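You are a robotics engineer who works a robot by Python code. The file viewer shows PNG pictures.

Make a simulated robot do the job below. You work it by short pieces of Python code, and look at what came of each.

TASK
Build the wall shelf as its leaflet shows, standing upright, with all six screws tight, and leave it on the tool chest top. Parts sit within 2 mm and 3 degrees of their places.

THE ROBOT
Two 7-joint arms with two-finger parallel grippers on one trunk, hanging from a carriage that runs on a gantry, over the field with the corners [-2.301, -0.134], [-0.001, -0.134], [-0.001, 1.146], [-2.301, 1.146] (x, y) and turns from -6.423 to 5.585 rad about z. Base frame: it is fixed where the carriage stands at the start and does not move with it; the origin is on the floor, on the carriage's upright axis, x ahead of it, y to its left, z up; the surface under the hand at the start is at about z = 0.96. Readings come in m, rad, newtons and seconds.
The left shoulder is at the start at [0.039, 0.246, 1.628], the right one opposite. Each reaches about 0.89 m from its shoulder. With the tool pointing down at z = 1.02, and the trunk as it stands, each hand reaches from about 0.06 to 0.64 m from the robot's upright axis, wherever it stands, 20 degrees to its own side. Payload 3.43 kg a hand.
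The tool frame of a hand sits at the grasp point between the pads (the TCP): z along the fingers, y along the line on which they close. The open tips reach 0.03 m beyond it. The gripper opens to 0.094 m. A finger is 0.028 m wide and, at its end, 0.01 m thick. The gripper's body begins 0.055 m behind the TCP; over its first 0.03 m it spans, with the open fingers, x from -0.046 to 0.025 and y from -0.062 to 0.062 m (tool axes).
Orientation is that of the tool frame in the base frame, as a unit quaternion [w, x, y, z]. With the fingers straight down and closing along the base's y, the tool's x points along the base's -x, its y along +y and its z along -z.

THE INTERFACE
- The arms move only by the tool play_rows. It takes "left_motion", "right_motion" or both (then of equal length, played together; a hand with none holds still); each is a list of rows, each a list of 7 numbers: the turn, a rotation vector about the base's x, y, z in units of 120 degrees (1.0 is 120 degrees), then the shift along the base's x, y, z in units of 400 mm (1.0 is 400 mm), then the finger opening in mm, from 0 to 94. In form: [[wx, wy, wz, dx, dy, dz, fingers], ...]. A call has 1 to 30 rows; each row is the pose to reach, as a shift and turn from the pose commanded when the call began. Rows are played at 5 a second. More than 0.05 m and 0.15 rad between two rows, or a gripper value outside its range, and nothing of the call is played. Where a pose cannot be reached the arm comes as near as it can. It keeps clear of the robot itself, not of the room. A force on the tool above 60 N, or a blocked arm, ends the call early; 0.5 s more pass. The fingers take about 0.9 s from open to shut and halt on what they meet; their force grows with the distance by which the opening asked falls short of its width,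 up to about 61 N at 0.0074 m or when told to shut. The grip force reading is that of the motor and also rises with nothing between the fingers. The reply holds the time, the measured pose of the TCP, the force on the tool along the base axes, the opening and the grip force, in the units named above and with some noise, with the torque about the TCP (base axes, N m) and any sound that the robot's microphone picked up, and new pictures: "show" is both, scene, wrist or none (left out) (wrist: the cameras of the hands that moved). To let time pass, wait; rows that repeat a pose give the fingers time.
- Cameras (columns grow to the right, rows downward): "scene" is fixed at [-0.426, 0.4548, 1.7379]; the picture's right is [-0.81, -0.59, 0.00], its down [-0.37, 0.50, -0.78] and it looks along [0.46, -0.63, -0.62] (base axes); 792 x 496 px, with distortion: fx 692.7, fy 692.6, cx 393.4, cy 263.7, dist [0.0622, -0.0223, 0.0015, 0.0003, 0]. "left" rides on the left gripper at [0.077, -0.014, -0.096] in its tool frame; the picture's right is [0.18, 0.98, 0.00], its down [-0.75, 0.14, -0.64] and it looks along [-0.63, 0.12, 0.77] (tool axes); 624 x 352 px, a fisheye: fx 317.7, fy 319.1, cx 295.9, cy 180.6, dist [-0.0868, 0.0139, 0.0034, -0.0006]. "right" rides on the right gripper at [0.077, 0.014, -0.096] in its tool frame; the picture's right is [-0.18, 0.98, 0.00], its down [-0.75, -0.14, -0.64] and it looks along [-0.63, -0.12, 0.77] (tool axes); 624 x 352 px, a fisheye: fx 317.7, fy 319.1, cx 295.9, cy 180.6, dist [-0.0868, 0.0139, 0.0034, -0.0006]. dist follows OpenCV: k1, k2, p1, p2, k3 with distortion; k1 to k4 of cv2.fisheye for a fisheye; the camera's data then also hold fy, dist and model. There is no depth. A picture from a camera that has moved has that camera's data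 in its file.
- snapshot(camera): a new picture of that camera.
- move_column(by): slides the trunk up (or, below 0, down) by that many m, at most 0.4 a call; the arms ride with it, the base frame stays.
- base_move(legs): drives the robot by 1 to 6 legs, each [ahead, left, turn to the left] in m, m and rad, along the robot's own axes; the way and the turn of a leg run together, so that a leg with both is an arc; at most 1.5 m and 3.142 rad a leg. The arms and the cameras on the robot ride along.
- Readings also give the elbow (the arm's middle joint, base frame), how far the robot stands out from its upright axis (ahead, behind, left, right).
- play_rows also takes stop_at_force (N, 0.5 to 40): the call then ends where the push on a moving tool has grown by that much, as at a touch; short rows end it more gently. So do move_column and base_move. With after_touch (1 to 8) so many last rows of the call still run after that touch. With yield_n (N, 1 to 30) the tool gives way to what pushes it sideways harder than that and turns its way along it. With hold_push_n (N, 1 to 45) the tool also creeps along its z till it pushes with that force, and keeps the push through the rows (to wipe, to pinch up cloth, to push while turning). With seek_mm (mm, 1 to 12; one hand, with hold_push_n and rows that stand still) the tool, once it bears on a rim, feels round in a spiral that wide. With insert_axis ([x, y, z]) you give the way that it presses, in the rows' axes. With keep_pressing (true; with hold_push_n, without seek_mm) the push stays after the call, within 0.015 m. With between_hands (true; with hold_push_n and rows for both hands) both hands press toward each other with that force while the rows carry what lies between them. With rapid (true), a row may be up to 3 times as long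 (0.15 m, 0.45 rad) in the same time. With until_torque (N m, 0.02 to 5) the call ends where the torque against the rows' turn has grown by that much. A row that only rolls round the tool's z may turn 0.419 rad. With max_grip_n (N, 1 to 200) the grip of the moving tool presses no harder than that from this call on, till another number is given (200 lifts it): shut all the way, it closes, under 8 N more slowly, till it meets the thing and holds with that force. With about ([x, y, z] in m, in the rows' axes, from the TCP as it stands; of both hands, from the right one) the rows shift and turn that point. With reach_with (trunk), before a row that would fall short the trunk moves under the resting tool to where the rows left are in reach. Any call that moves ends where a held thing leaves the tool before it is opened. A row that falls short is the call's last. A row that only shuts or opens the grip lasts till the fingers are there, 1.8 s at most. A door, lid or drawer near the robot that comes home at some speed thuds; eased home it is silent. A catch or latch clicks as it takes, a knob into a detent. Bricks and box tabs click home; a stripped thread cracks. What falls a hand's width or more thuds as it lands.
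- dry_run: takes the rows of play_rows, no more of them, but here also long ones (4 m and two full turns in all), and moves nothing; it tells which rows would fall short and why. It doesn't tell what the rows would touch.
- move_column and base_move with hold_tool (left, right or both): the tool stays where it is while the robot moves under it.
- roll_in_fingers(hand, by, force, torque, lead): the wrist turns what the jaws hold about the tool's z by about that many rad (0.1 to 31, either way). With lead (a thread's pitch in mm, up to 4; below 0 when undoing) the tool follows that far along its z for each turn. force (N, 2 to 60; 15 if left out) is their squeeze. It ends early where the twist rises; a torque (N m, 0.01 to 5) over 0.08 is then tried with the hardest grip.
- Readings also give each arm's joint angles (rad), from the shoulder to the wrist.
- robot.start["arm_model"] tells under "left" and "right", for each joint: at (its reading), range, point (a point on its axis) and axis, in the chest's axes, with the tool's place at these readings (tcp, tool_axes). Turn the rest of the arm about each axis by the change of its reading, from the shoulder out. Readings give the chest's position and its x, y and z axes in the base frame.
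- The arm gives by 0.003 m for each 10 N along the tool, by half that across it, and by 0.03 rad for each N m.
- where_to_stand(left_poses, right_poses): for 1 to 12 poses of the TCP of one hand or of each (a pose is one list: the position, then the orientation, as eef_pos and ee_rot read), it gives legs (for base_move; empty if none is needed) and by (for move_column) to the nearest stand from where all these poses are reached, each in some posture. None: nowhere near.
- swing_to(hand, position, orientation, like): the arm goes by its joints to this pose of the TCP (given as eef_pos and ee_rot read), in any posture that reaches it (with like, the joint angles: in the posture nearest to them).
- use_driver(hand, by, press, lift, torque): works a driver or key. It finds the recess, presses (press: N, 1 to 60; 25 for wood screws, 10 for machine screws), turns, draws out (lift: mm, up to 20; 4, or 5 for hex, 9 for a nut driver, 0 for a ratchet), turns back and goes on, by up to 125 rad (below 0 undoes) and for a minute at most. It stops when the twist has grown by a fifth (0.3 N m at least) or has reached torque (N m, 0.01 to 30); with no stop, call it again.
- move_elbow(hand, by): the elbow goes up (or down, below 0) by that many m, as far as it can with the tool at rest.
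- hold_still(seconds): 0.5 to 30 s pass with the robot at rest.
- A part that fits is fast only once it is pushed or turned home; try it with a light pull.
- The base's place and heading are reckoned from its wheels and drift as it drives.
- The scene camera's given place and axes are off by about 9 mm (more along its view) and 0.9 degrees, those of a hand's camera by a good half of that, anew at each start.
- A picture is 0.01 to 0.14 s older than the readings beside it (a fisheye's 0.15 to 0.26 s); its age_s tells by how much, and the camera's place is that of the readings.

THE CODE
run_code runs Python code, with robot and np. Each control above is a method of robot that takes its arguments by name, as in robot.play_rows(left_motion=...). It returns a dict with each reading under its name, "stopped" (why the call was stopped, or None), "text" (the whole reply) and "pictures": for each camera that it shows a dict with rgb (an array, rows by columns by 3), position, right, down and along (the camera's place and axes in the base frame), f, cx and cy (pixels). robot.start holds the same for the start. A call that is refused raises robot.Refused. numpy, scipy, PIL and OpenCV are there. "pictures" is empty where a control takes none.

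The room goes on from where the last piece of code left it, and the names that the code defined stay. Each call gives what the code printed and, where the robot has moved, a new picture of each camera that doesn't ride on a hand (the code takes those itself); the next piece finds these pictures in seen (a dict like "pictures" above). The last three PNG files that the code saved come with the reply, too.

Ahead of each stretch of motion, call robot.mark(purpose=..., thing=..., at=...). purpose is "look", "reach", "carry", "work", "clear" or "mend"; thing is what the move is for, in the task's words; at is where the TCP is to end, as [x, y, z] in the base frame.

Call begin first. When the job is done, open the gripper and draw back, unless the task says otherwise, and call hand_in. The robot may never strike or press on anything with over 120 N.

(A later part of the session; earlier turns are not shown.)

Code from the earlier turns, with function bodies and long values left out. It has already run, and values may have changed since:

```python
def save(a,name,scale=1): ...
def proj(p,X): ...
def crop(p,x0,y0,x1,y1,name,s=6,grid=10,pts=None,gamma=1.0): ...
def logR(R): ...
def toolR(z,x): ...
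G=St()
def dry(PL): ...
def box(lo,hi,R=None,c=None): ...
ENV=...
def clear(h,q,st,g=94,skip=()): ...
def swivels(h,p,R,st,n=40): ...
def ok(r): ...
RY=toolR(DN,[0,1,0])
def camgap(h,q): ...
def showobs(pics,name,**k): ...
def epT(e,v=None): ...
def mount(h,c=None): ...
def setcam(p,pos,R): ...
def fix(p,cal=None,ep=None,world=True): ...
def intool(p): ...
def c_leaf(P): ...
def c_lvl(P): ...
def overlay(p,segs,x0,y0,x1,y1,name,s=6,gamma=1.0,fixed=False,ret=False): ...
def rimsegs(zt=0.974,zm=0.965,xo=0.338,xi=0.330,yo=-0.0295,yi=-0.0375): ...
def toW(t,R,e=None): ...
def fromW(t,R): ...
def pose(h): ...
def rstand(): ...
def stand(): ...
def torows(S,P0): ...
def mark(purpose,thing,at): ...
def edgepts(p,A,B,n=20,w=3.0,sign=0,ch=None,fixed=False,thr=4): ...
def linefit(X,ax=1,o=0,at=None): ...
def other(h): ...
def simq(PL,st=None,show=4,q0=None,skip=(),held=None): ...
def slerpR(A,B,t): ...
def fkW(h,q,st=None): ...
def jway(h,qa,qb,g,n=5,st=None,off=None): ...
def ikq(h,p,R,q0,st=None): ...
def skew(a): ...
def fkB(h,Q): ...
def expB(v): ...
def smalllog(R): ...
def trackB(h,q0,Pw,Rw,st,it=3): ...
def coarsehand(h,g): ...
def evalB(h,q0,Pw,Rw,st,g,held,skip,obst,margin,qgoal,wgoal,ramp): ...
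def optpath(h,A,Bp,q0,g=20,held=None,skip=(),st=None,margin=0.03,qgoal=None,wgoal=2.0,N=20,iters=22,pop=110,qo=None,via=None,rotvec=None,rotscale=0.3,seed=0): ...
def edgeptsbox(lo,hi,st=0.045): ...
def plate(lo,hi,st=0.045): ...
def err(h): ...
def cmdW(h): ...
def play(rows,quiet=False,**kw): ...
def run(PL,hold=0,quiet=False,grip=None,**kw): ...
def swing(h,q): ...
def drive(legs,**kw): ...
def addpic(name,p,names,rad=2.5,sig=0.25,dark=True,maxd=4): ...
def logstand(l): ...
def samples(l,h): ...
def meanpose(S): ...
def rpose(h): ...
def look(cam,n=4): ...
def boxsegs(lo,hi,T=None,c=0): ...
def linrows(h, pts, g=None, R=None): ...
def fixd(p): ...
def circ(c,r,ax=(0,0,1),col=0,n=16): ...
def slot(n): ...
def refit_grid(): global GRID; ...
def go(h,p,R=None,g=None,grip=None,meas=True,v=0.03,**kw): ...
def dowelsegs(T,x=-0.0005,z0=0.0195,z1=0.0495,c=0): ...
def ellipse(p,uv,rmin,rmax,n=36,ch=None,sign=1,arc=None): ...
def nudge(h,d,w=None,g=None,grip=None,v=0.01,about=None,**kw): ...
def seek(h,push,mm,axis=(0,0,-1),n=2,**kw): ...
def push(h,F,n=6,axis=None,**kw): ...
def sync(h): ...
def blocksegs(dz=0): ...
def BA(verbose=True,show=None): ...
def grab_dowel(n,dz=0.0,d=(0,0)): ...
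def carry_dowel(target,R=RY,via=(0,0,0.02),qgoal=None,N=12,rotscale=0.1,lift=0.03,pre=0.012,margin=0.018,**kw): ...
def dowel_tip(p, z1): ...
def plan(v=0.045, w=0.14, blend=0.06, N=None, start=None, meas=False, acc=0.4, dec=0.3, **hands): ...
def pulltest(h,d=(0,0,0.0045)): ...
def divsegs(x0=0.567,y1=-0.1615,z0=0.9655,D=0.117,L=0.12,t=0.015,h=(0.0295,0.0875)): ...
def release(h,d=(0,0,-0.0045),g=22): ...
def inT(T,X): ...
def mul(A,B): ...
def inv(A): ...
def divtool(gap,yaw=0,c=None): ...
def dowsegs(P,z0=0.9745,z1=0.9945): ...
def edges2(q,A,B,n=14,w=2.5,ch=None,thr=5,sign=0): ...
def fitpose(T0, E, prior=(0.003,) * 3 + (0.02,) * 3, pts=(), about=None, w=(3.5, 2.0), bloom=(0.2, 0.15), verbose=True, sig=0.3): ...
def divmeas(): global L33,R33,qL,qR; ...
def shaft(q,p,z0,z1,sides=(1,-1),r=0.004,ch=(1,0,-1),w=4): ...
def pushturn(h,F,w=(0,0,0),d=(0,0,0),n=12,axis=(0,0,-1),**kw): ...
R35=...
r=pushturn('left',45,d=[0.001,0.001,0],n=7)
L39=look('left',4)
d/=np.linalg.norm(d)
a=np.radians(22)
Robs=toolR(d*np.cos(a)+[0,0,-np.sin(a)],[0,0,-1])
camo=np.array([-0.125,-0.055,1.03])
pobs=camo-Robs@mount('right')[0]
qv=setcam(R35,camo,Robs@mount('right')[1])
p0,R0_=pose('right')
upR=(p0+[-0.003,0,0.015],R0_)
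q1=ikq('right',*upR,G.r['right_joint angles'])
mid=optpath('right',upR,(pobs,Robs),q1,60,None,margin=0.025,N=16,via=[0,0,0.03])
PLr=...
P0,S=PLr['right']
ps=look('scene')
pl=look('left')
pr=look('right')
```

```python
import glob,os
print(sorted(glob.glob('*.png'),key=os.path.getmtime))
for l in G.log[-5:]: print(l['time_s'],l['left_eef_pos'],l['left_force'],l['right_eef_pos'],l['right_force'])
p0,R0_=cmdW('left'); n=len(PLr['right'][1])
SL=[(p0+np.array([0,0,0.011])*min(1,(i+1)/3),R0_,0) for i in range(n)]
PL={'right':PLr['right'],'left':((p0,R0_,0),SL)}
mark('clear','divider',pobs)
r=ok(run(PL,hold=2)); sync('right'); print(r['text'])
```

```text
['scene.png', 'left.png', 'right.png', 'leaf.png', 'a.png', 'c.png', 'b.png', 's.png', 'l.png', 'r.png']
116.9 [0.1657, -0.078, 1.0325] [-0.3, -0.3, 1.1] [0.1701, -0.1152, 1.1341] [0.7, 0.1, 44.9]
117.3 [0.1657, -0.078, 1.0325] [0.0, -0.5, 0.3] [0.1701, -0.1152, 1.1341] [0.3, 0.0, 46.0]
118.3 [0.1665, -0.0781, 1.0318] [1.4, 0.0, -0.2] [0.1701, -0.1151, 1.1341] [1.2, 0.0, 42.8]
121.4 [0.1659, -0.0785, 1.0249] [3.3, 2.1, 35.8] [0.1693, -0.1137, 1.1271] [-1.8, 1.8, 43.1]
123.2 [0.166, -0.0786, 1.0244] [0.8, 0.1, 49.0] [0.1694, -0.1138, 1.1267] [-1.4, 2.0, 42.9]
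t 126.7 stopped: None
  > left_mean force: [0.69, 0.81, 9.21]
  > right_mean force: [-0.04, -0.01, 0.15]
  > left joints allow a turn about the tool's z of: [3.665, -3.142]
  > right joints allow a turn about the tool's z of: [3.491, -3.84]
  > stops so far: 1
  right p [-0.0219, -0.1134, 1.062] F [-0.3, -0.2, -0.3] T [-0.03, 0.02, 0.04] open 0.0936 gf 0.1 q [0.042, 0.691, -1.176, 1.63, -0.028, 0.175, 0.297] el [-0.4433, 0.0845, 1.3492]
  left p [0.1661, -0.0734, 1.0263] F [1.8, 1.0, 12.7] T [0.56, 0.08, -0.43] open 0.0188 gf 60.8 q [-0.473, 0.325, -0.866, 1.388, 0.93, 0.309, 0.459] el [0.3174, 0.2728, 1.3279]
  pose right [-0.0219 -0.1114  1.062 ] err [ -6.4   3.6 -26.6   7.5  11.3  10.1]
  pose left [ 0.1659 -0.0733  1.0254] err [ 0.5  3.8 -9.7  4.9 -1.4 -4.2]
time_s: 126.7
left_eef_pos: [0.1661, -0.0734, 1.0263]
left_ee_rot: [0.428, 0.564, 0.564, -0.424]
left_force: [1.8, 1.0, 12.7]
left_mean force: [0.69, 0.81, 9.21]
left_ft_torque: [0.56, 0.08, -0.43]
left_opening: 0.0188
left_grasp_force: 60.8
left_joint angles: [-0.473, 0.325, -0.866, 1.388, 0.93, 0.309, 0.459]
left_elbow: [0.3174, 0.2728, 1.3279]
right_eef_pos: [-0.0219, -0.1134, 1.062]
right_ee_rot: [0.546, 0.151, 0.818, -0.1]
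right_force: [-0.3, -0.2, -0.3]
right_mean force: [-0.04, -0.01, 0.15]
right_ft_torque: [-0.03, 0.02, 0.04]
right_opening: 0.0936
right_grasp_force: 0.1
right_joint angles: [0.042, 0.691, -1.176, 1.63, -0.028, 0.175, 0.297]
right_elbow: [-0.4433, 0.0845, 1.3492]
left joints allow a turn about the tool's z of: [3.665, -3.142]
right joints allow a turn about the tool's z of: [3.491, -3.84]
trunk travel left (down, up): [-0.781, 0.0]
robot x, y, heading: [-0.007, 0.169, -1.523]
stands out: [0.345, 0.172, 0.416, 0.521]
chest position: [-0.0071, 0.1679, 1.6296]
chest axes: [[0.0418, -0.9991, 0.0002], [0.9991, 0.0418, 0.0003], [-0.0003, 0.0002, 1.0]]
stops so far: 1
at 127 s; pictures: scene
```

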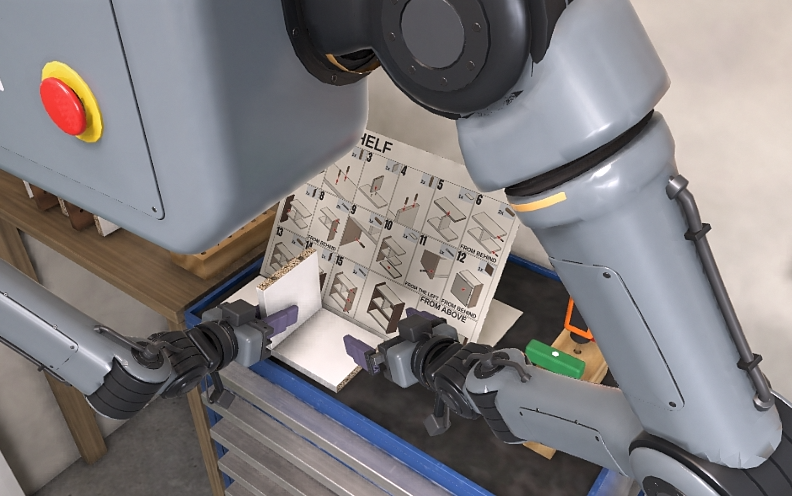

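```python
sync('left'); mark('work','divider',pose('left')[0]+[0,0,0.004])
r=ok(pulltest('left',(0,0.001,0.0075)))
print(r['text'])
pr=look('right'); pl=look('left'); save(pr['rgb'],'r.png',2); save(pl['rgb'],'l.png',2)
```

```text
pull: mean force [-0.25, 0.06, 0.5] pose [ 0.1651 -0.0705  1.0291]
time_s: 128.7
left_eef_pos: [0.1654, -0.0712, 1.0282]
left_ee_rot: [0.427, 0.566, 0.566, -0.42]
left_force: [-0.1, 0.7, -0.3]
left_mean force: [-0.25, 0.06, 0.5]
left_ft_torque: [0.16, -0.03, 0.02]
left_opening: 0.0188
left_grasp_force: 60.3
left_joint angles: [-0.483, 0.335, -0.869, 1.417, 0.932, 0.29, 0.443]
left_elbow: [0.3205, 0.276, 1.3296]
right_eef_pos: [-0.0221, -0.1131, 1.0619]
right_ee_rot: [0.546, 0.151, 0.818, -0.1]
right_force: [-0.5, 0.5, 0.4]
right_mean force: [0.74, -0.09, -0.06]
right_ft_torque: [0.02, -0.03, -0.01]
right_opening: 0.0936
right_grasp_force: 0.0
right_joint angles: [0.042, 0.691, -1.176, 1.63, -0.028, 0.175, 0.297]
right_elbow: [-0.4433, 0.0845, 1.3492]
left joints allow a turn about the tool's z of: [3.665, -3.142]
trunk travel left (down, up): [-0.781, 0.0]
robot x, y, heading: [-0.007, 0.169, -1.523]
stands out: [0.345, 0.175, 0.419, 0.521]
chest position: [-0.0073, 0.1681, 1.6296]
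chest axes: [[0.0418, -0.9991, -0.0002], [0.9991, 0.0418, 0.0], [0.0001, -0.0002, 1.0]]
stops so far: 1
at 129 s; pictures: scene, r.png, l.png
```

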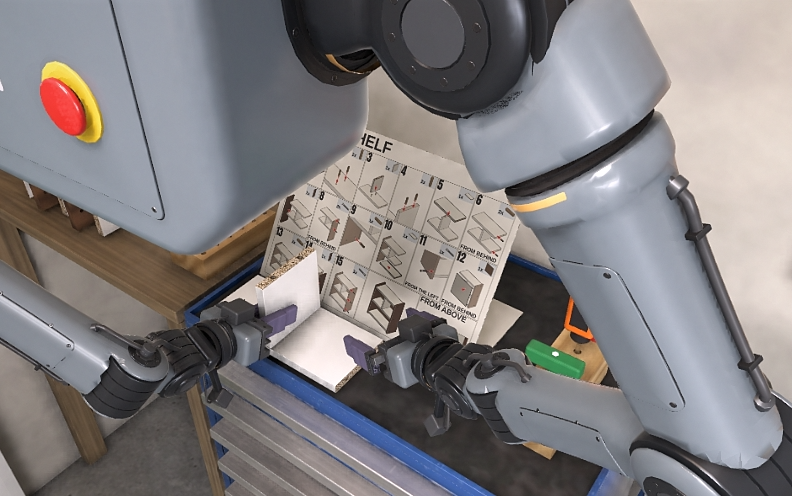

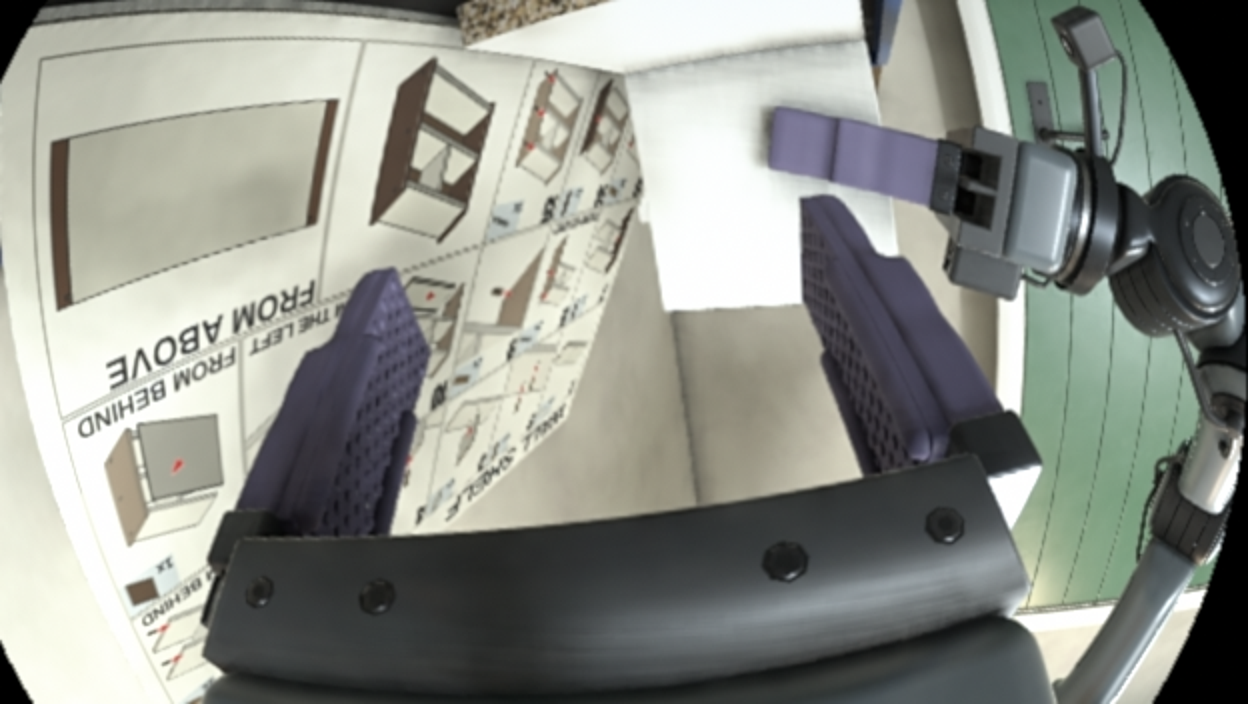

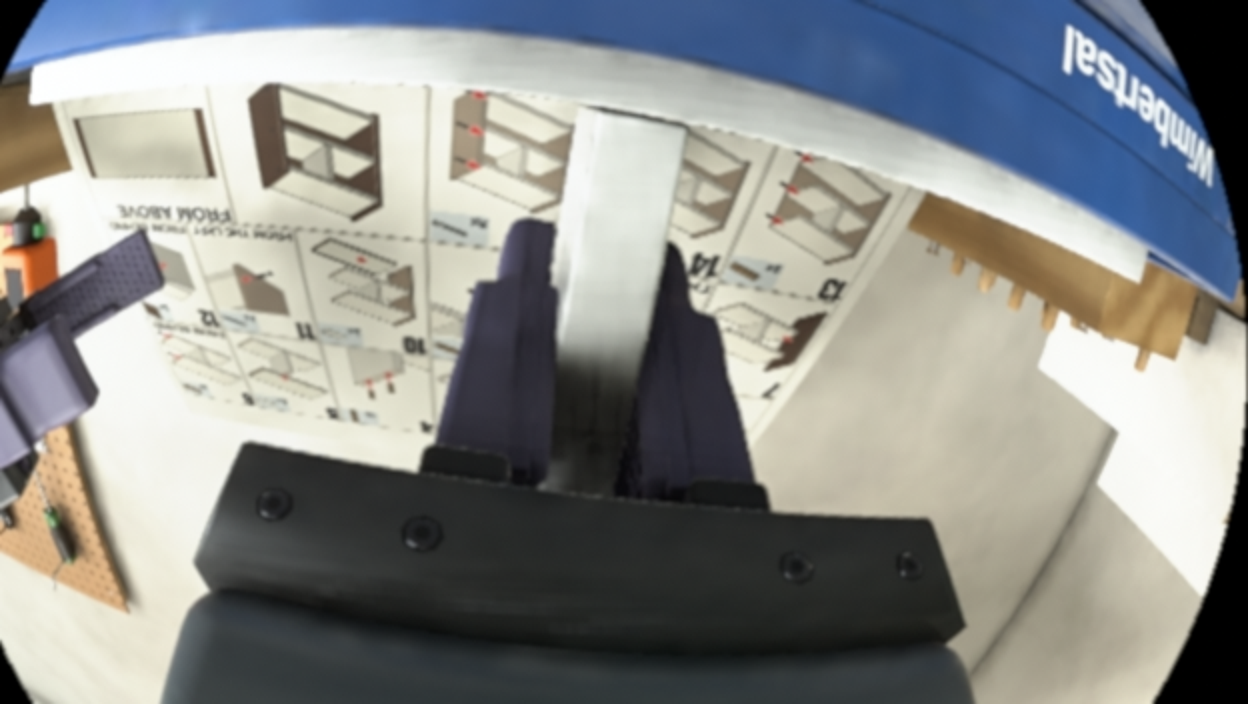

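```python
sync('left'); z_rest=pose('left')[0].copy()
r=ok(pulltest('left',(0,0,0.007)))
print(r['left_mean force'],r['left_ft_torque'],pose('left')[0]-z_rest)
pr=look('right'); pl=look('left'); crop(pr,200,0,460,170,'r.png',5); crop(pl,220,0,420,120,'l.png',6)
```

```text
pull: mean force [-0.18, 0.36, -4.5] pose [ 0.1671 -0.0705  1.0367]
[-0.18, 0.36, -4.5] [0.14, 0.0, 0.0] [ 0.002  -0.      0.0077]
at 130 s; pictures: scene, r.png, l.png
```

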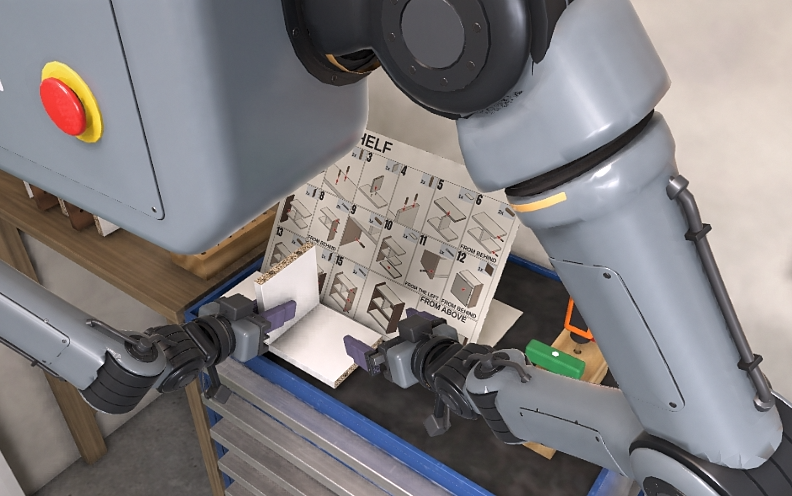

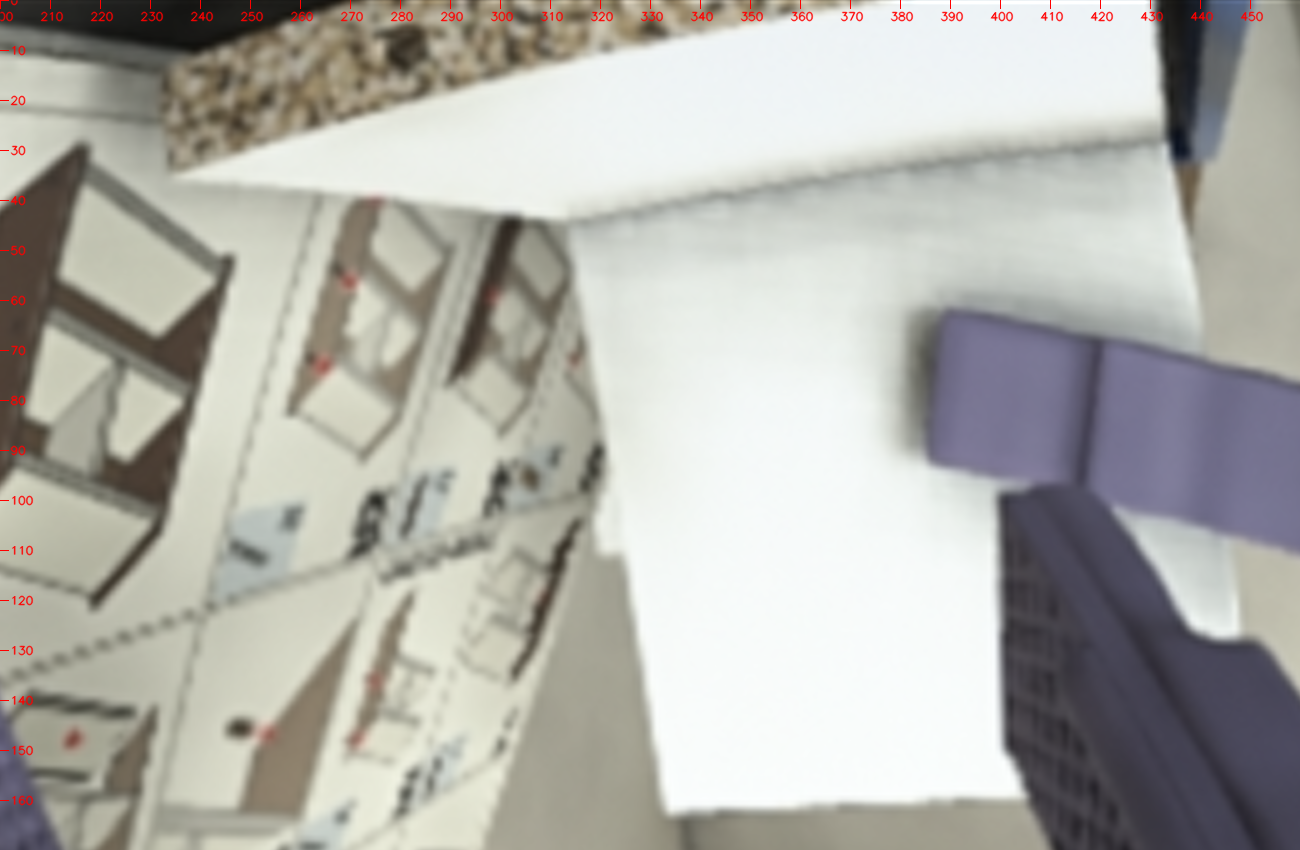

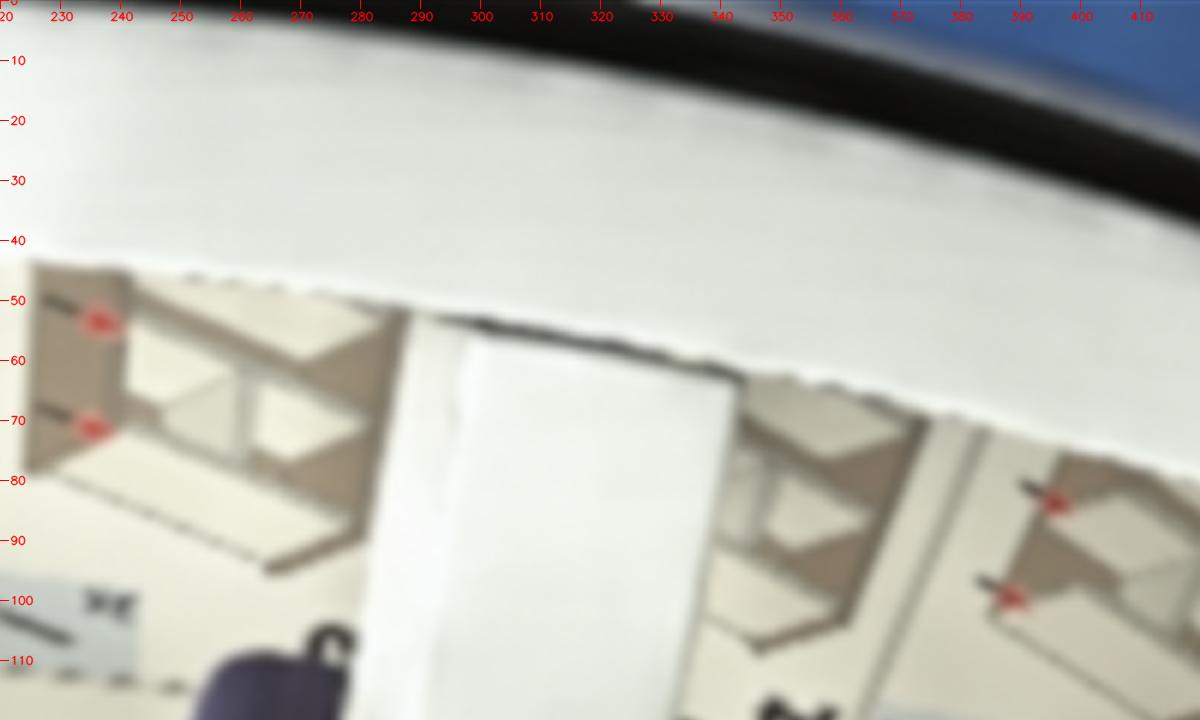

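```python
mark('clear','divider',z_rest)
p1,R1=pose('left'); c0,Rc=cmdW('left'); d=z_rest-p1+[0,-0.0005,-0.0005]; d[0]=0
r=ok(run({'left':((c0,Rc,0),[(c0+d*0.5,Rc,0),(c0+d*0.9,Rc,0),(c0+d,Rc,0),(c0+d,Rc,44)])}))
G.held['left']=None
for tgt in [np.r_[slot('a1')[:2],1.045],np.array([0.166,-0.136,1.15]),np.array([0.166,-0.077,1.15])]:
    print(tgt)
    for q,mg,el in swivels('left',tgt,RY,stand(),60): print('  ',q.round(2),'mg %.2f'%mg,el.round(2),'cg %.3f'%camgap('left',q),clear('left',q,stand(),20,('dow','block'))[:2])
```

```text
t 131.3 stopped: None
  > left joints allow a turn about the tool's z of: [3.665, -3.142]
  > stops so far: 1
  left p [0.1666, -0.0723, 1.0292] F [0.6, 0.9, 0.2] T [0.01, 0.03, -0.02] open 0.0438 gf 0.1 q [-0.483, 0.337, -0.864, 1.417, 0.929, 0.29, 0.445] el [0.3245, 0.2781, 1.3285]
  pose left [ 0.1669 -0.0717  1.0292] err [ 1.8 -0.7  1.3 -0.7  0.2 -0.3]
[ 0.3927 -0.1603  1.045 ]
   [ 0.27 -0.32  0.75  1.49  1.37 -1.14 -2.09] mg 0.08 [0.16 0.02 1.32] cg 0.169 ('leaf', np.float64(0.044954587108369796))
   [ 0.07 -0.16  0.42  1.52  1.26 -1.39 -1.71] mg 0.21 [0.2  0.09 1.3 ] cg 0.144 ('leaf', np.float64(0.044953852338964165))
   [-0.12 -0.08  0.36  1.65  0.41 -1.5  -0.82] mg 0.32 [0.23 0.15 1.29] cg 0.104 ('leaf', np.float64(0.04495405703596225))
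   [-0.15 -0.07  0.42  1.67  0.06 -1.5  -0.52] mg 0.33 [0.23 0.16 1.29] cg 0.094 ('leaf', np.float64(0.044953958133624544))
   [-0.14 -0.05  0.48  1.66 -0.32 -1.5  -0.2 ] mg 0.35 [0.24 0.16 1.29] cg 0.090 ('leaf', np.float64(0.0449541134419419))
   [-0.12 -0.    0.53  1.61 -0.75 -1.49  0.19] mg 0.40 [0.26 0.15 1.29] cg 0.095 ('leaf', np.float64(0.04495395684869149))
   [-0.08  0.16  0.46  1.52 -1.26 -1.39  0.77] mg 0.21 [0.31 0.14 1.3 ] cg 0.115 ('leaf', np.float64(0.04495388219726804))
   [-0.08  0.35  0.25  1.49 -1.37 -1.21  1.08] mg 0.10 [0.36 0.14 1.31] cg 0.135 ('leaf', np.float64(0.044953873731963245))
   [-0.07  0.57 -0.02  1.5  -1.33 -0.99  1.31] mg 0.14 [0.42 0.13 1.34] cg 0.157 ('leaf', np.float64(0.04495440706712801))
   [ 0.04  0.8  -0.38  1.53 -1.21 -0.75  1.52] mg 0.26 [0.48 0.11 1.39] cg 0.175 ('leaf', np.float64(0.044953865076140666))
   [ 0.33  1.01 -0.93  1.57 -1.03 -0.53  1.73] mg 0.44 [0.52 0.06 1.44] cg 0.185 ('leaf', np.float64(0.044953887936141815))
   [ 1.    1.05 -1.88  1.61 -0.75 -0.31  2.01] mg 0.68 [ 0.53 -0.01  1.52] cg 0.188 ('leaf', np.float64(0.04495388911789977))
   [ 0.5   1.05 -1.18  1.58 -0.96 -0.46  1.81] mg 0.51 [0.52 0.05 1.47] cg 0.186 ('leaf', np.float64(0.0449539619900546))
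   [ 0.72  1.07 -1.49  1.6  -0.87 -0.39  1.9 ] mg 0.60 [0.53 0.02 1.49] cg 0.187 ('leaf', np.float64(0.04495352803154276))
[ 0.166 -0.136  1.15 ]
   [-0.26 -0.33  0.17  2.03 -1.12 -1.87  0.8 ] mg 0.07 [0.13 0.19 1.31] cg 0.081 ('leaf', np.float64(0.10088262036154297))
   [-0.3  -0.21  0.05  2.06 -0.84 -1.82  0.68] mg 0.18 [0.17 0.2  1.3 ] cg 0.084 ('leaf', np.float64(0.1008826764785657))
   [-0.32 -0.04 -0.13  2.08 -0.39 -1.78  0.46] mg 0.22 [0.22 0.22 1.3 ] cg 0.082 ('leaf', np.float64(0.10088268304137624))
   [-0.29  0.14 -0.35  2.09  0.13 -1.77  0.2 ] mg 0.23 [0.27 0.21 1.3 ] cg 0.075 ('leaf', np.float64(0.10088267821455832))
   [-0.22  0.25 -0.51  2.08  0.52 -1.79  0.01] mg 0.22 [0.31 0.19 1.3 ] cg 0.069 ('leaf', np.float64(0.10088267443508703))
   [-0.07  0.39 -0.75  2.04  1.   -1.85 -0.22] mg 0.16 [0.35 0.14 1.31] cg 0.063 ('leaf', np.float64(0.1008826776940614))
   [ 0.9   0.7  -1.51  1.99 -1.42 -0.62  2.77] mg 0.05 [ 0.44 -0.07  1.46] cg 0.197 ('leaf', np.float64(0.1008826249051567))
[ 0.166 -0.077  1.15 ]
   [-0.48 -0.19  0.03  2.19 -0.89 -1.77  0.73] mg 0.21 [0.17 0.26 1.32] cg 0.091 ('work', np.float64(0.1439999956683216))
   [-0.5  -0.05 -0.1   2.21 -0.58 -1.74  0.6 ] mg 0.27 [0.22 0.27 1.32] cg 0.091 ('work', np.float64(0.14399999429786187))
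   [-0.49  0.07 -0.22  2.22 -0.28 -1.73  0.46] mg 0.28 [0.25 0.27 1.32] cg 0.088 ('work', np.float64(0.14399999170669325))
   [-0.44  0.23 -0.4   2.22  0.16 -1.72  0.26] mg 0.28 [0.3  0.26 1.32] cg 0.080 ('work', np.float64(0.14399999488089482))
   [-0.36  0.35 -0.57  2.21  0.52 -1.74  0.1 ] mg 0.27 [0.34 0.23 1.32] cg 0.075 ('work', np.float64(0.14399999385210066))
   [-0.15  0.51 -0.87  2.18  1.06 -1.79 -0.12] mg 0.21 [0.38 0.17 1.32] cg 0.068 ('work', np.float64(0.143999996228313))
   [ 0.07  0.59 -1.15  2.14  1.42 -1.87 -0.24] mg 0.05 [0.41 0.11 1.33] cg 0.062 ('work', np.float64(0.14399994140312306))
   [ 1.    0.71 -1.76  2.15 -1.32 -0.66  2.93] mg 0.07 [ 0.45 -0.08  1.48] cg 0.198 ('work', np.float64(0.14399989681824238))
at 131 s; pictures: scene
```

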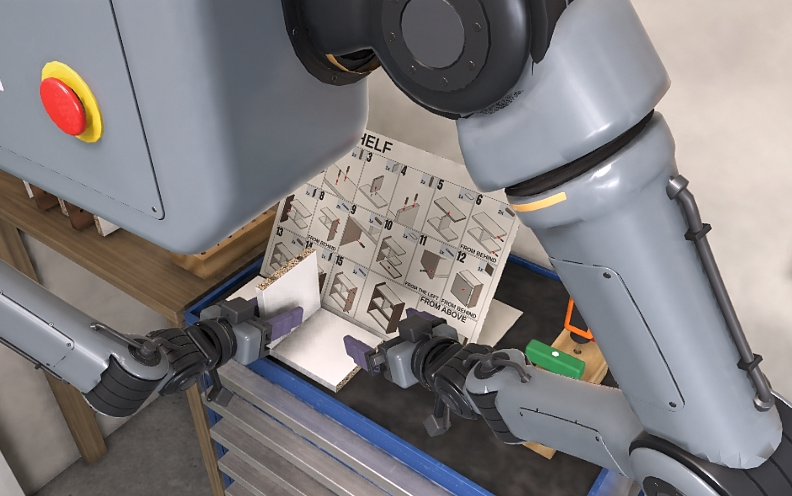

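```python
ENV['work']=box([0.030,-0.168,0.90],[0.305,-0.044,0.976]); ENV['dow']=box([0.158,-0.168,0.90],[0.176,-0.044,1.096])
p0,R0_=cmdW('left'); pb=p0+np.array([0,0.060,0.022]); q1=ikq('left',pb,R0_,G.r['left_joint angles'])
s=slot('a1'); ph=np.array([s[0],s[1],1.062])
mid=optpath('left',(pb,R0_),(ph,RY),q1,30,None,margin=0.025,qgoal=np.array([-0.15,-0.07,0.42,1.67,-0.1,-1.5,-0.35]),wgoal=1.0,N=14,via=(0.02,0.01,0.03),rotscale=0.3)
PL=plan(left=[(pb,R0_,44,0.02)]+[m+(None,) for m in mid[:-3]]+[m+(20,) for m in mid[-3:]])
simq(PL,show=2); dry(PL)
```

```text
opt cost 3.97 min clear 0.030 q end [-0.15 -0.07  0.45  1.72 -0.11 -1.55 -0.38]
left
  1 [ 0.165 -0.029  1.043] e0.000 mg0.48 [-0.57  0.36 -0.89  1.48  0.98  0.33  0.43] el[0.33 0.3  1.35] dow 0.011 oth0.11 cg0.191 
  3 [ 0.24  -0.036  1.056] e0.000 mg0.47 [-0.63  0.5  -0.81  1.69  0.99  0.05  0.36] el[0.38 0.31 1.37] dow 0.023 oth0.16 cg0.185 
  5 [ 0.307 -0.069  1.063] e0.000 mg0.53 [-0.62  0.59 -0.68  1.85  0.94 -0.36  0.27] el[0.41 0.29 1.38] work 0.051 oth0.21 cg0.169 
  7 [ 0.31  -0.101  1.069] e0.000 mg0.56 [-0.52  0.58 -0.61  1.95  0.84 -0.8   0.14] el[0.41 0.27 1.36] block 0.041 oth0.20 cg0.143 
  9 [ 0.314 -0.131  1.082] e0.000 mg0.53 [-0.42  0.52 -0.44  1.99  0.56 -1.22  0.11] el[0.39 0.24 1.34] block 0.046 oth0.21 cg0.114 
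  11 [ 0.37  -0.154  1.081] e0.000 mg0.51 [-0.33  0.11  0.15  1.88  0.   -1.44 -0.11] el[0.28 0.22 1.3 ] block 0.031 oth0.28 cg0.095 
  13 [ 0.39  -0.16   1.065] e0.000 mg0.34 [-0.17 -0.06  0.43  1.74 -0.15 -1.54 -0.32] el[0.23 0.17 1.29] block 0.014 oth0.30 cg0.088 
  14 [ 0.393 -0.16   1.062] e0.000 mg0.33 [-0.15 -0.07  0.46  1.72 -0.16 -1.55 -0.34] el[0.23 0.16 1.29] block 0.012 oth0.30 cg0.087 
15 rows; dry: every row is in reach
at 131 s; pictures: scene
```

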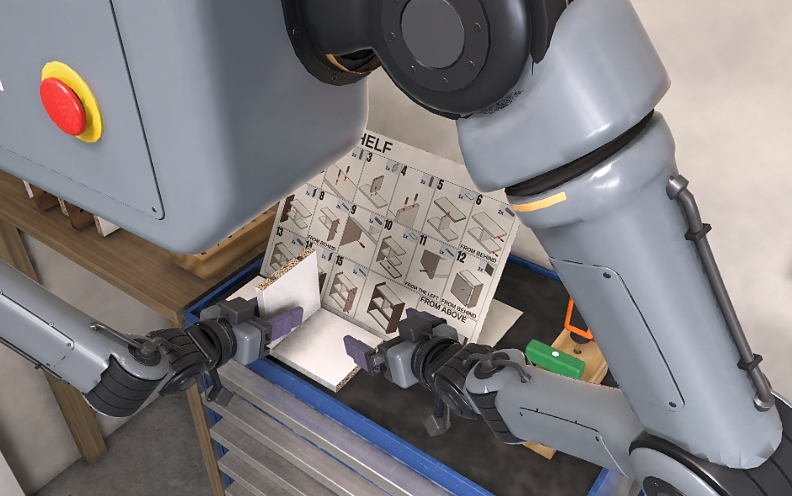

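```python
pb=p0+np.array([0,0.078,0.024]); q1=ikq('left',pb,R0_,G.r['left_joint angles'])
mid=optpath('left',(pb,R0_),(ph,RY),q1,30,None,margin=0.03,qgoal=np.array([-0.15,-0.07,0.42,1.67,-0.1,-1.5,-0.35]),wgoal=1.0,N=14,via=(0.02,0.02,0.03),rotscale=0.3)
PL=plan(left=[(pb,R0_,44,0.015)]+[m+(None,) for m in mid[:-3]]+[m+(20,) for m in mid[-3:]])
simq(PL,show=1); dry(PL)
```

```text
opt cost 3.86 min clear 0.031 q end [-0.15 -0.07  0.44  1.72 -0.08 -1.55 -0.41]
left
  0 [ 0.165 -0.058  1.032] e0.000 mg0.52 [-0.51  0.34 -0.87  1.43  0.95  0.31  0.44] el[0.33 0.28 1.33] dow 0.011 oth0.09 cg0.191 
  1 [ 0.165 -0.029  1.041] e0.000 mg0.48 [-0.57  0.36 -0.89  1.46  0.98  0.34  0.44] el[0.33 0.3  1.34] dow 0.011 oth0.11 cg0.191 
  2 [0.174 0.007 1.053] e0.000 mg0.44 [-0.65  0.4  -0.9   1.54  1.03  0.32  0.42] el[0.34 0.32 1.36] dow 0.019 oth0.13 cg0.191 
  3 [0.202 0.008 1.055] e0.000 mg0.44 [-0.69  0.46 -0.87  1.66  1.02  0.15  0.36] el[0.36 0.33 1.37] dow 0.017 oth0.15 cg0.188 
  4 [0.229 0.005 1.057] e0.000 mg0.44 [-0.71  0.51 -0.83  1.76  1.01 -0.03  0.3 ] el[0.38 0.33 1.38] dow 0.028 oth0.17 cg0.182 
  5 [ 0.251 -0.005  1.058] e0.000 mg0.44 [-0.72  0.55 -0.78  1.86  0.99 -0.23  0.25] el[0.39 0.32 1.39] dow 0.043 oth0.18 cg0.175 
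  6 [ 0.269 -0.022  1.06 ] e0.000 mg0.46 [-0.69  0.58 -0.73  1.93  0.95 -0.45  0.19] el[0.4  0.31 1.39] dow 0.032 oth0.18 cg0.164 
  7 [ 0.282 -0.046  1.063] e0.000 mg0.52 [-0.63  0.58 -0.67  1.98  0.89 -0.7   0.14] el[0.41 0.3  1.38] dow 0.033 oth0.18 cg0.150 
  8 [ 0.292 -0.074  1.068] e0.000 mg0.50 [-0.55  0.58 -0.61  2.01  0.82 -0.95  0.1 ] el[0.41 0.28 1.37] dow 0.042 oth0.19 cg0.133 
  9 [ 0.304 -0.099  1.078] e0.000 mg0.49 [-0.48  0.55 -0.5   2.02  0.66 -1.18  0.11] el[0.4  0.26 1.35] block 0.053 oth0.20 cg0.116 
  10 [ 0.327 -0.119  1.086] e0.000 mg0.50 [-0.48  0.35 -0.18  2.01  0.28 -1.35  0.1 ] el[0.35 0.26 1.33] block 0.044 oth0.23 cg0.104 
  11 [ 0.352 -0.133  1.082] e0.000 mg0.50 [-0.4   0.1   0.12  1.94  0.05 -1.43 -0.09] el[0.27 0.24 1.31] block 0.034 oth0.27 cg0.096 
  12 [ 0.375 -0.147  1.072] e0.000 mg0.37 [-0.27 -0.03  0.33  1.83 -0.08 -1.5  -0.25] el[0.24 0.2  1.3 ] block 0.022 oth0.29 cg0.090 
  13 [ 0.388 -0.157  1.065] e0.000 mg0.33 [-0.18 -0.07  0.42  1.75 -0.13 -1.54 -0.33] el[0.23 0.17 1.29] block 0.014 oth0.30 cg0.088 
  14 [ 0.393 -0.16   1.062] e0.000 mg0.33 [-0.15 -0.07  0.46  1.72 -0.14 -1.55 -0.36] el[0.23 0.16 1.29] block 0.012 oth0.30 cg0.087 
15 rows; dry: every row is in reach
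at 131 s; pictures: scene
```

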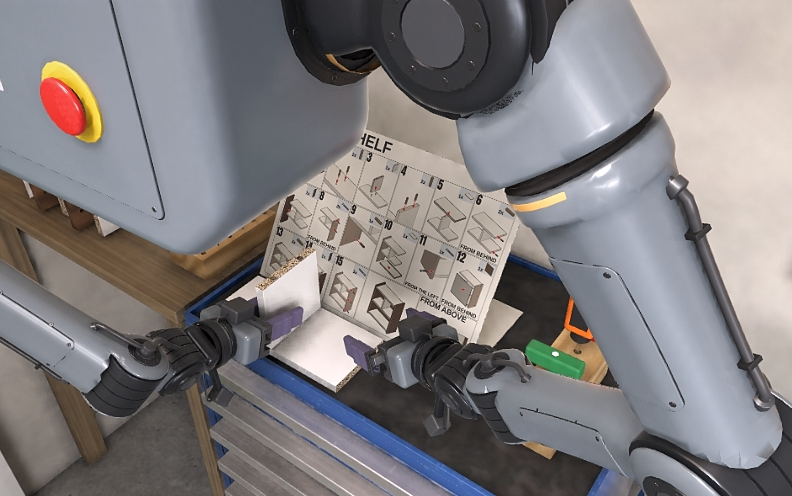

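```python
mark('reach','dowel',[s[0],s[1],1.038])
r=ok(run(PL,hold=2))
pl=look('left'); pr=look('right')
overlay(pl,blocksegs(),180,0,460,220,'l.png',4); save(pr['rgb'],'r.png',2)
```

```text
t 134.9 stopped: None
  > left_mean force: [0.41, -0.12, -0.21]
  > right_mean force: [0.11, -0.27, 0.16]
  > left joints allow a turn about the tool's z of: [3.84, -4.712]
  > stops so far: 1
  left p [0.3985, -0.1595, 1.0592] F [-0.3, -0.5, -0.9] T [-0.05, -0.02, 0.02] open 0.0201 gf 0.2 q [-0.143, -0.073, 0.476, 1.712, -0.171, -1.552, -0.349] el [0.2287, 0.162, 1.286]
  pose left [ 0.3973 -0.1596  1.0591] err [ 4.6  0.7 -2.9 -1.1  1.9  0.8]
at 135 s; pictures: scene, l.png, r.png
```

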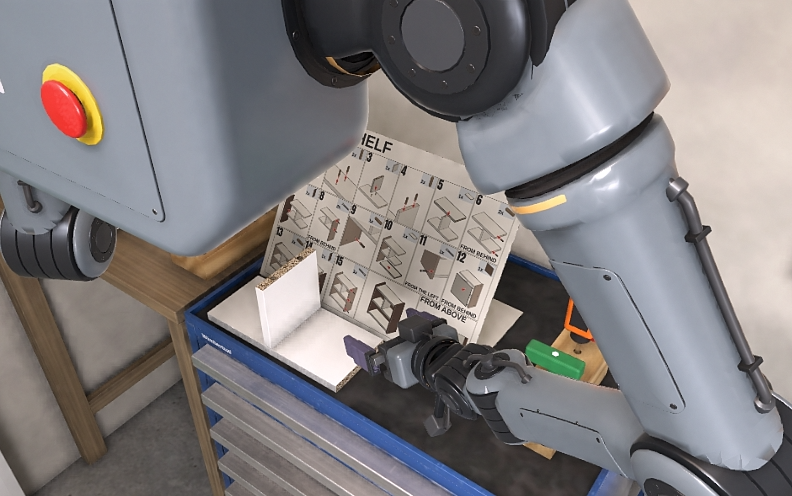

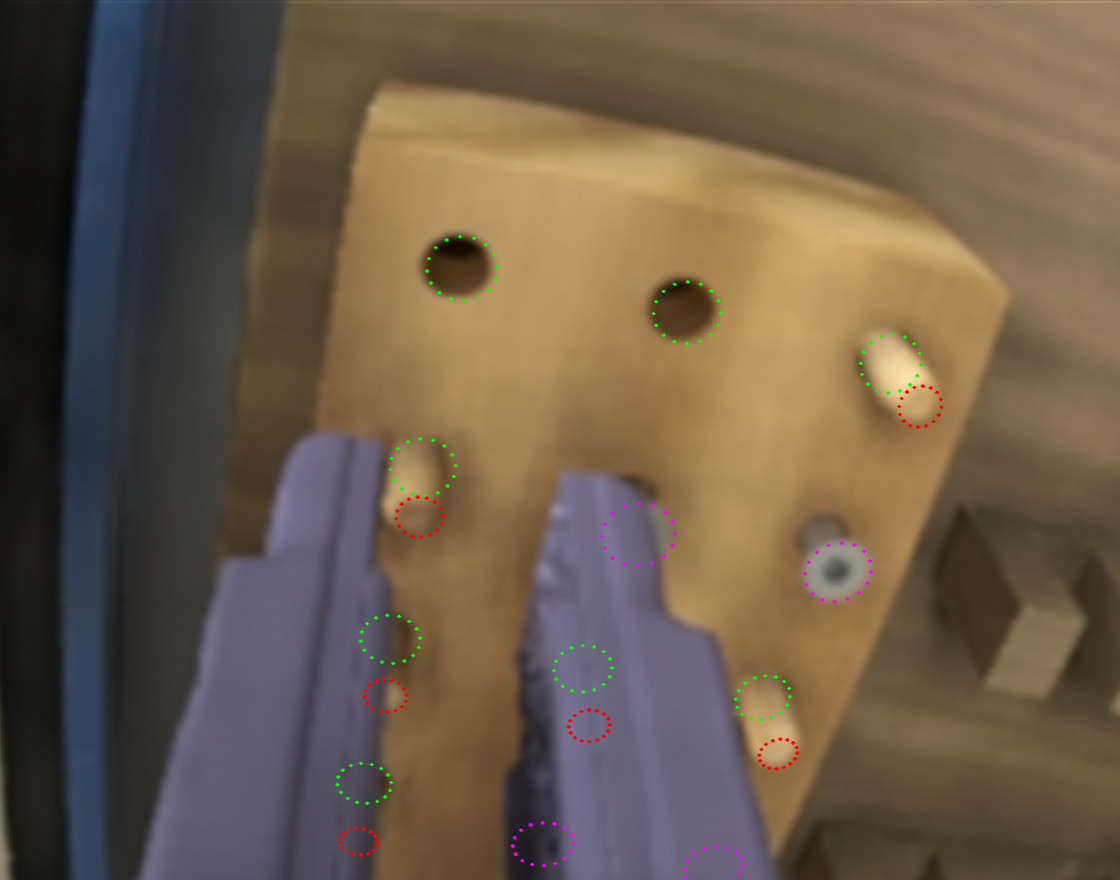

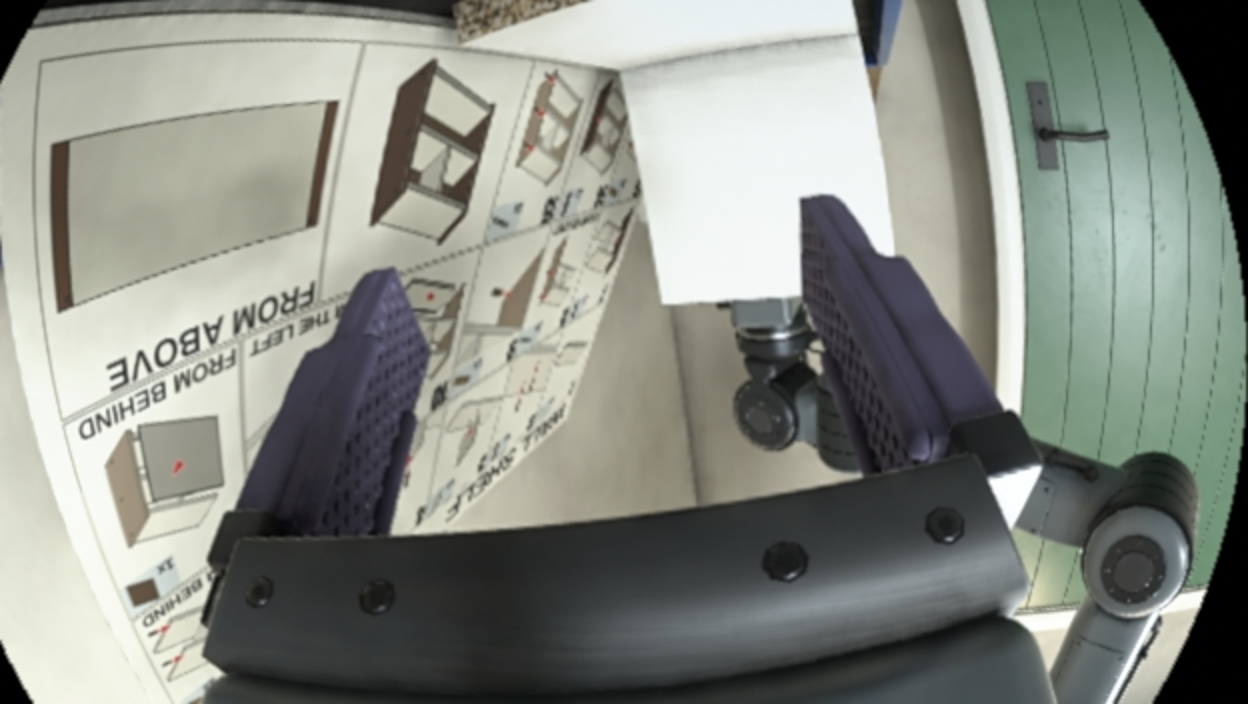

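```python
ps=look('scene'); qs=fix(ps); qr=fix(pr)
TA=(np.array([0.1665,-0.1645,0.9672]),np.eye(3))
def Aseg(T,parts='MD'):
    B={'M':([-.135,0,-.0075],[.135,.117,.0075]),'D':([-.0075,0,.0075],[.0075,.117,.1265]),'T':([-.135,0,.1265],[.135,.130,.1415])}
    return sum([boxsegs(*B[k],T,i%5) for i,k in enumerate(parts)],[])
r=grab_dowel('a1',d=(-0.0005,0))
overlay(pr,Aseg(TA),200,0,470,170,'r.png',5); overlay(ps,Aseg(TA),195,235,385,400,'s.png',6)
```

```text
gripped 0.0056 [ 0.3894 -0.1622  1.0413] want [ 0.3922 -0.1603  1.0382] F [-0.3, -0.4, -0.4]
at 137 s; pictures: scene, r.png, s.png
```

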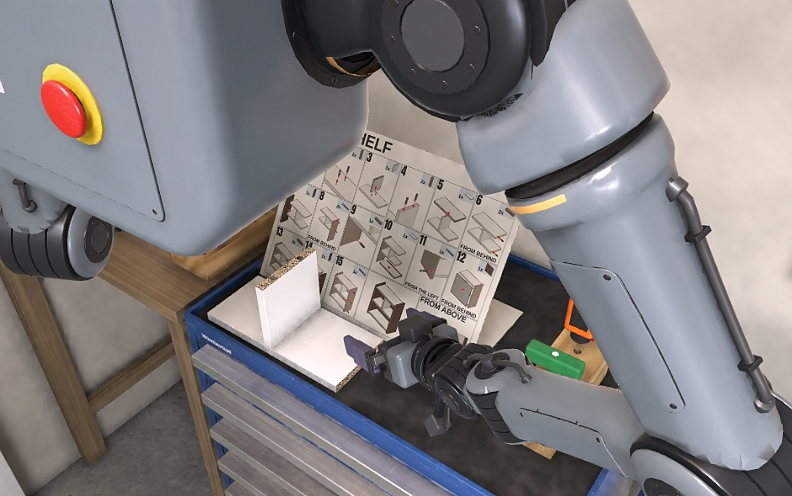

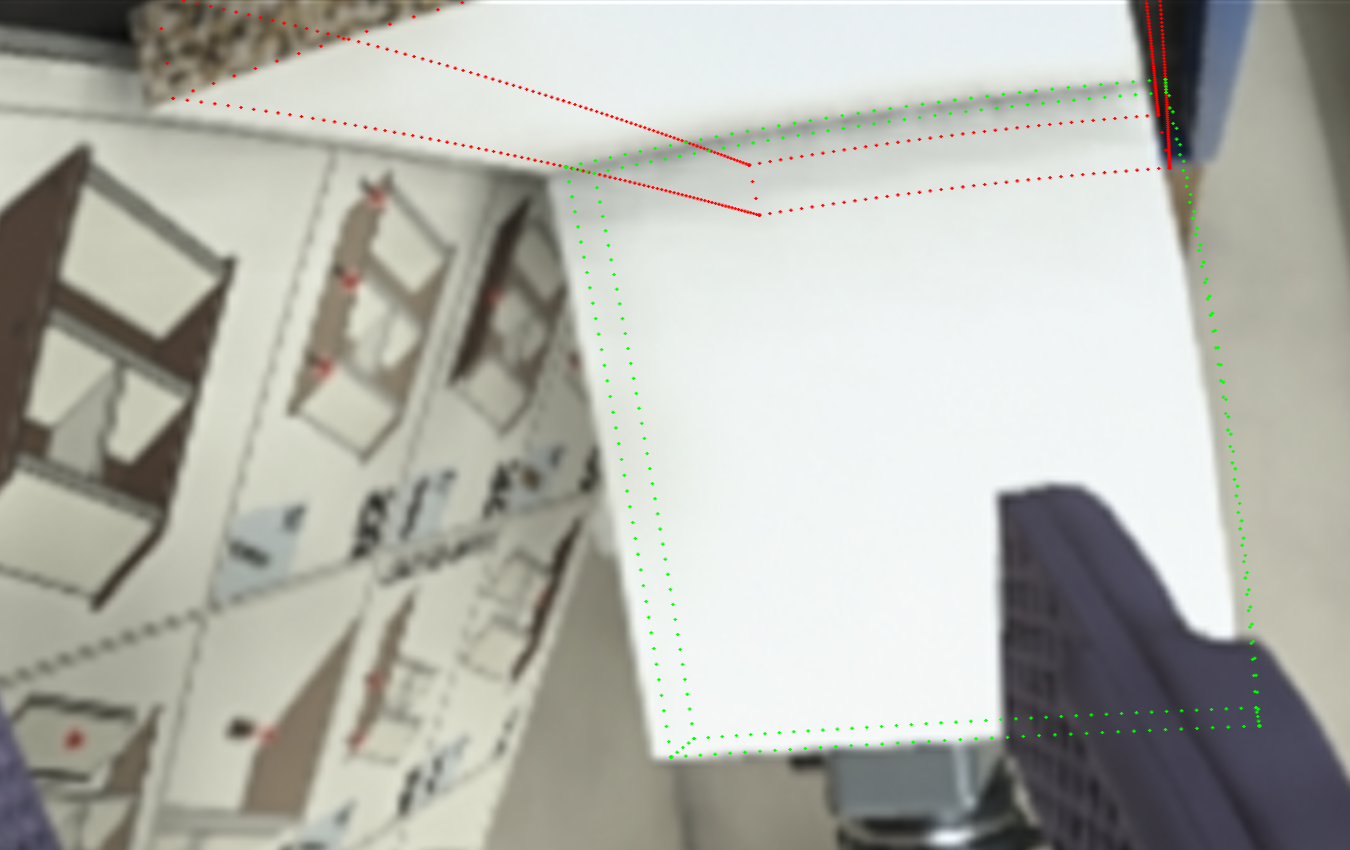

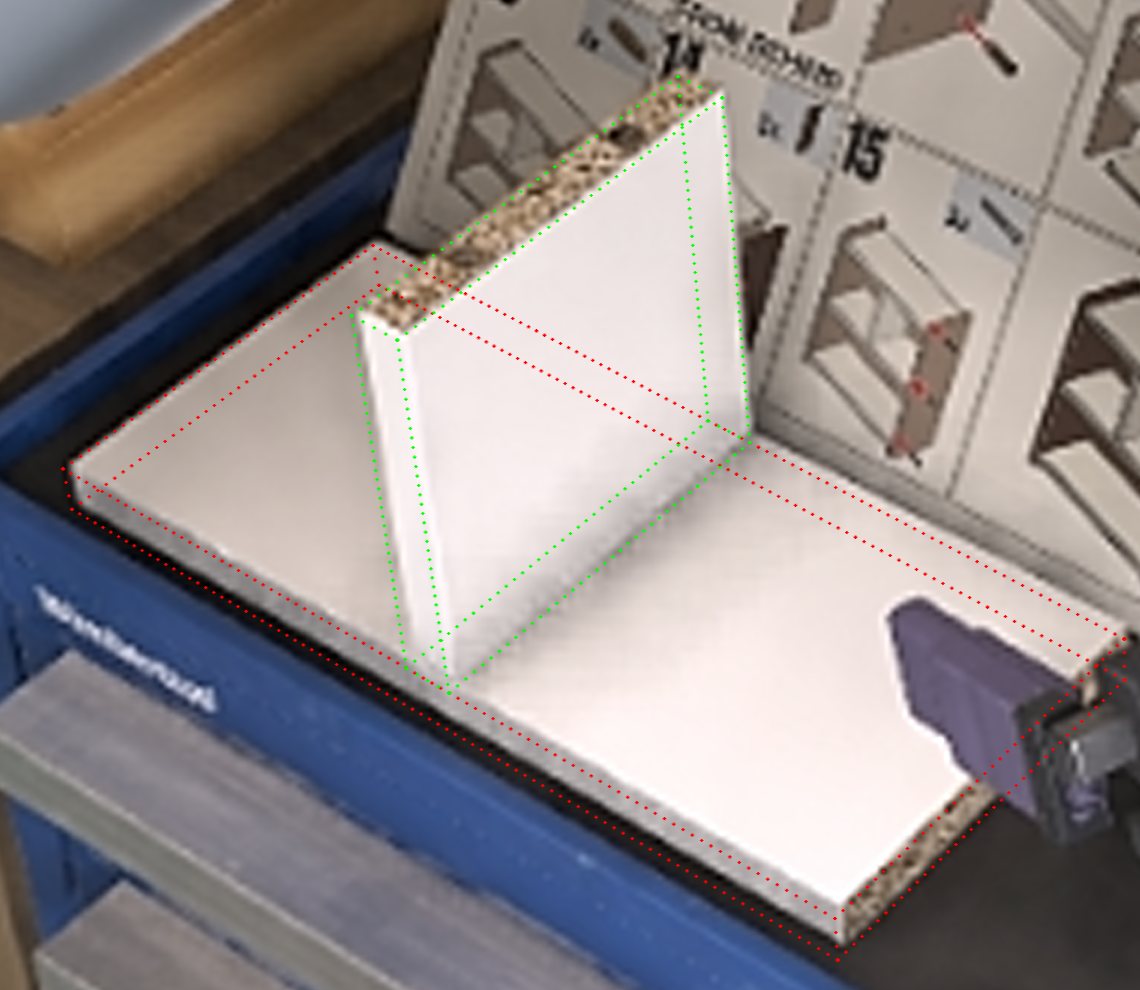

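```python
pl=look('left'); T=pose('left'); print(T[0],logR(T[1]@RY.T))
overlay(pl,blocksegs(),220,20,420,170,'l.png',6)
E=[(qr,[-.0075,0,.02],[-.0075,0,.12]),(qr,[-.0075,.117,.02],[-.0075,.117,.085]),(qr,[-.0075,.005,.1265],[-.0075,.06,.1265]),(qr,[-.13,0,.0075],[-.02,0,.0075]),
   (qs,[-.13,.117,-.0075],[.13,.117,-.0075]),(qs,[.135,.005,.0075],[.135,.11,.0075]),(qs,[-.135,.06,-.0075],[-.135,.11,-.0075]),(qs,[.0075,.117,.02],[.0075,.117,.12]),(qs,[-.0075,0,.02],[-.0075,0,.12]),(qs,[-.0075,.005,.1265],[-.0075,.11,.1265])]
TA=fitpose((TA[0]+[0,-0.0025,0],TA[1]),E,prior=(0.003,0.003,0.0005,0.002,0.002,0.02),about=(0,0.06,0.05)); print(TA[0],logR(TA[1]))
HD=[TA[0]+TA[1]@np.array([0,y,0.1265]) for y in(0.02925,0.08775)]; print(HD)
```

```text
[ 0.3894 -0.1622  1.0413] [-0.0014 -0.0007  0.0011]
fit d(mm,mrad) [ 1.04 -1.47  0.44 -0.42  2.7   4.43] sd [0.23 0.18 0.2  1.85 1.95 3.64] bloom 0.09 [(14, 0.54, 0.18), (14, 0.02, 0.17), (14, 0.34, 0.21), (14, 0.04, 0.15), (14, -0.23, 0.08), (14, -0.27, 0.1), (14, 0.33, 0.13), (14, -0.07, 0.12), (14, -0.75, 0.14), (14, -0.19, 0.22)]
[ 0.1677 -0.1685  0.9677] [-0.0004  0.0027  0.0044]
[array([ 0.1679, -0.1392,  1.0942]), array([ 0.1676, -0.0807,  1.0941])]
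at 137 s; pictures: l.png
```

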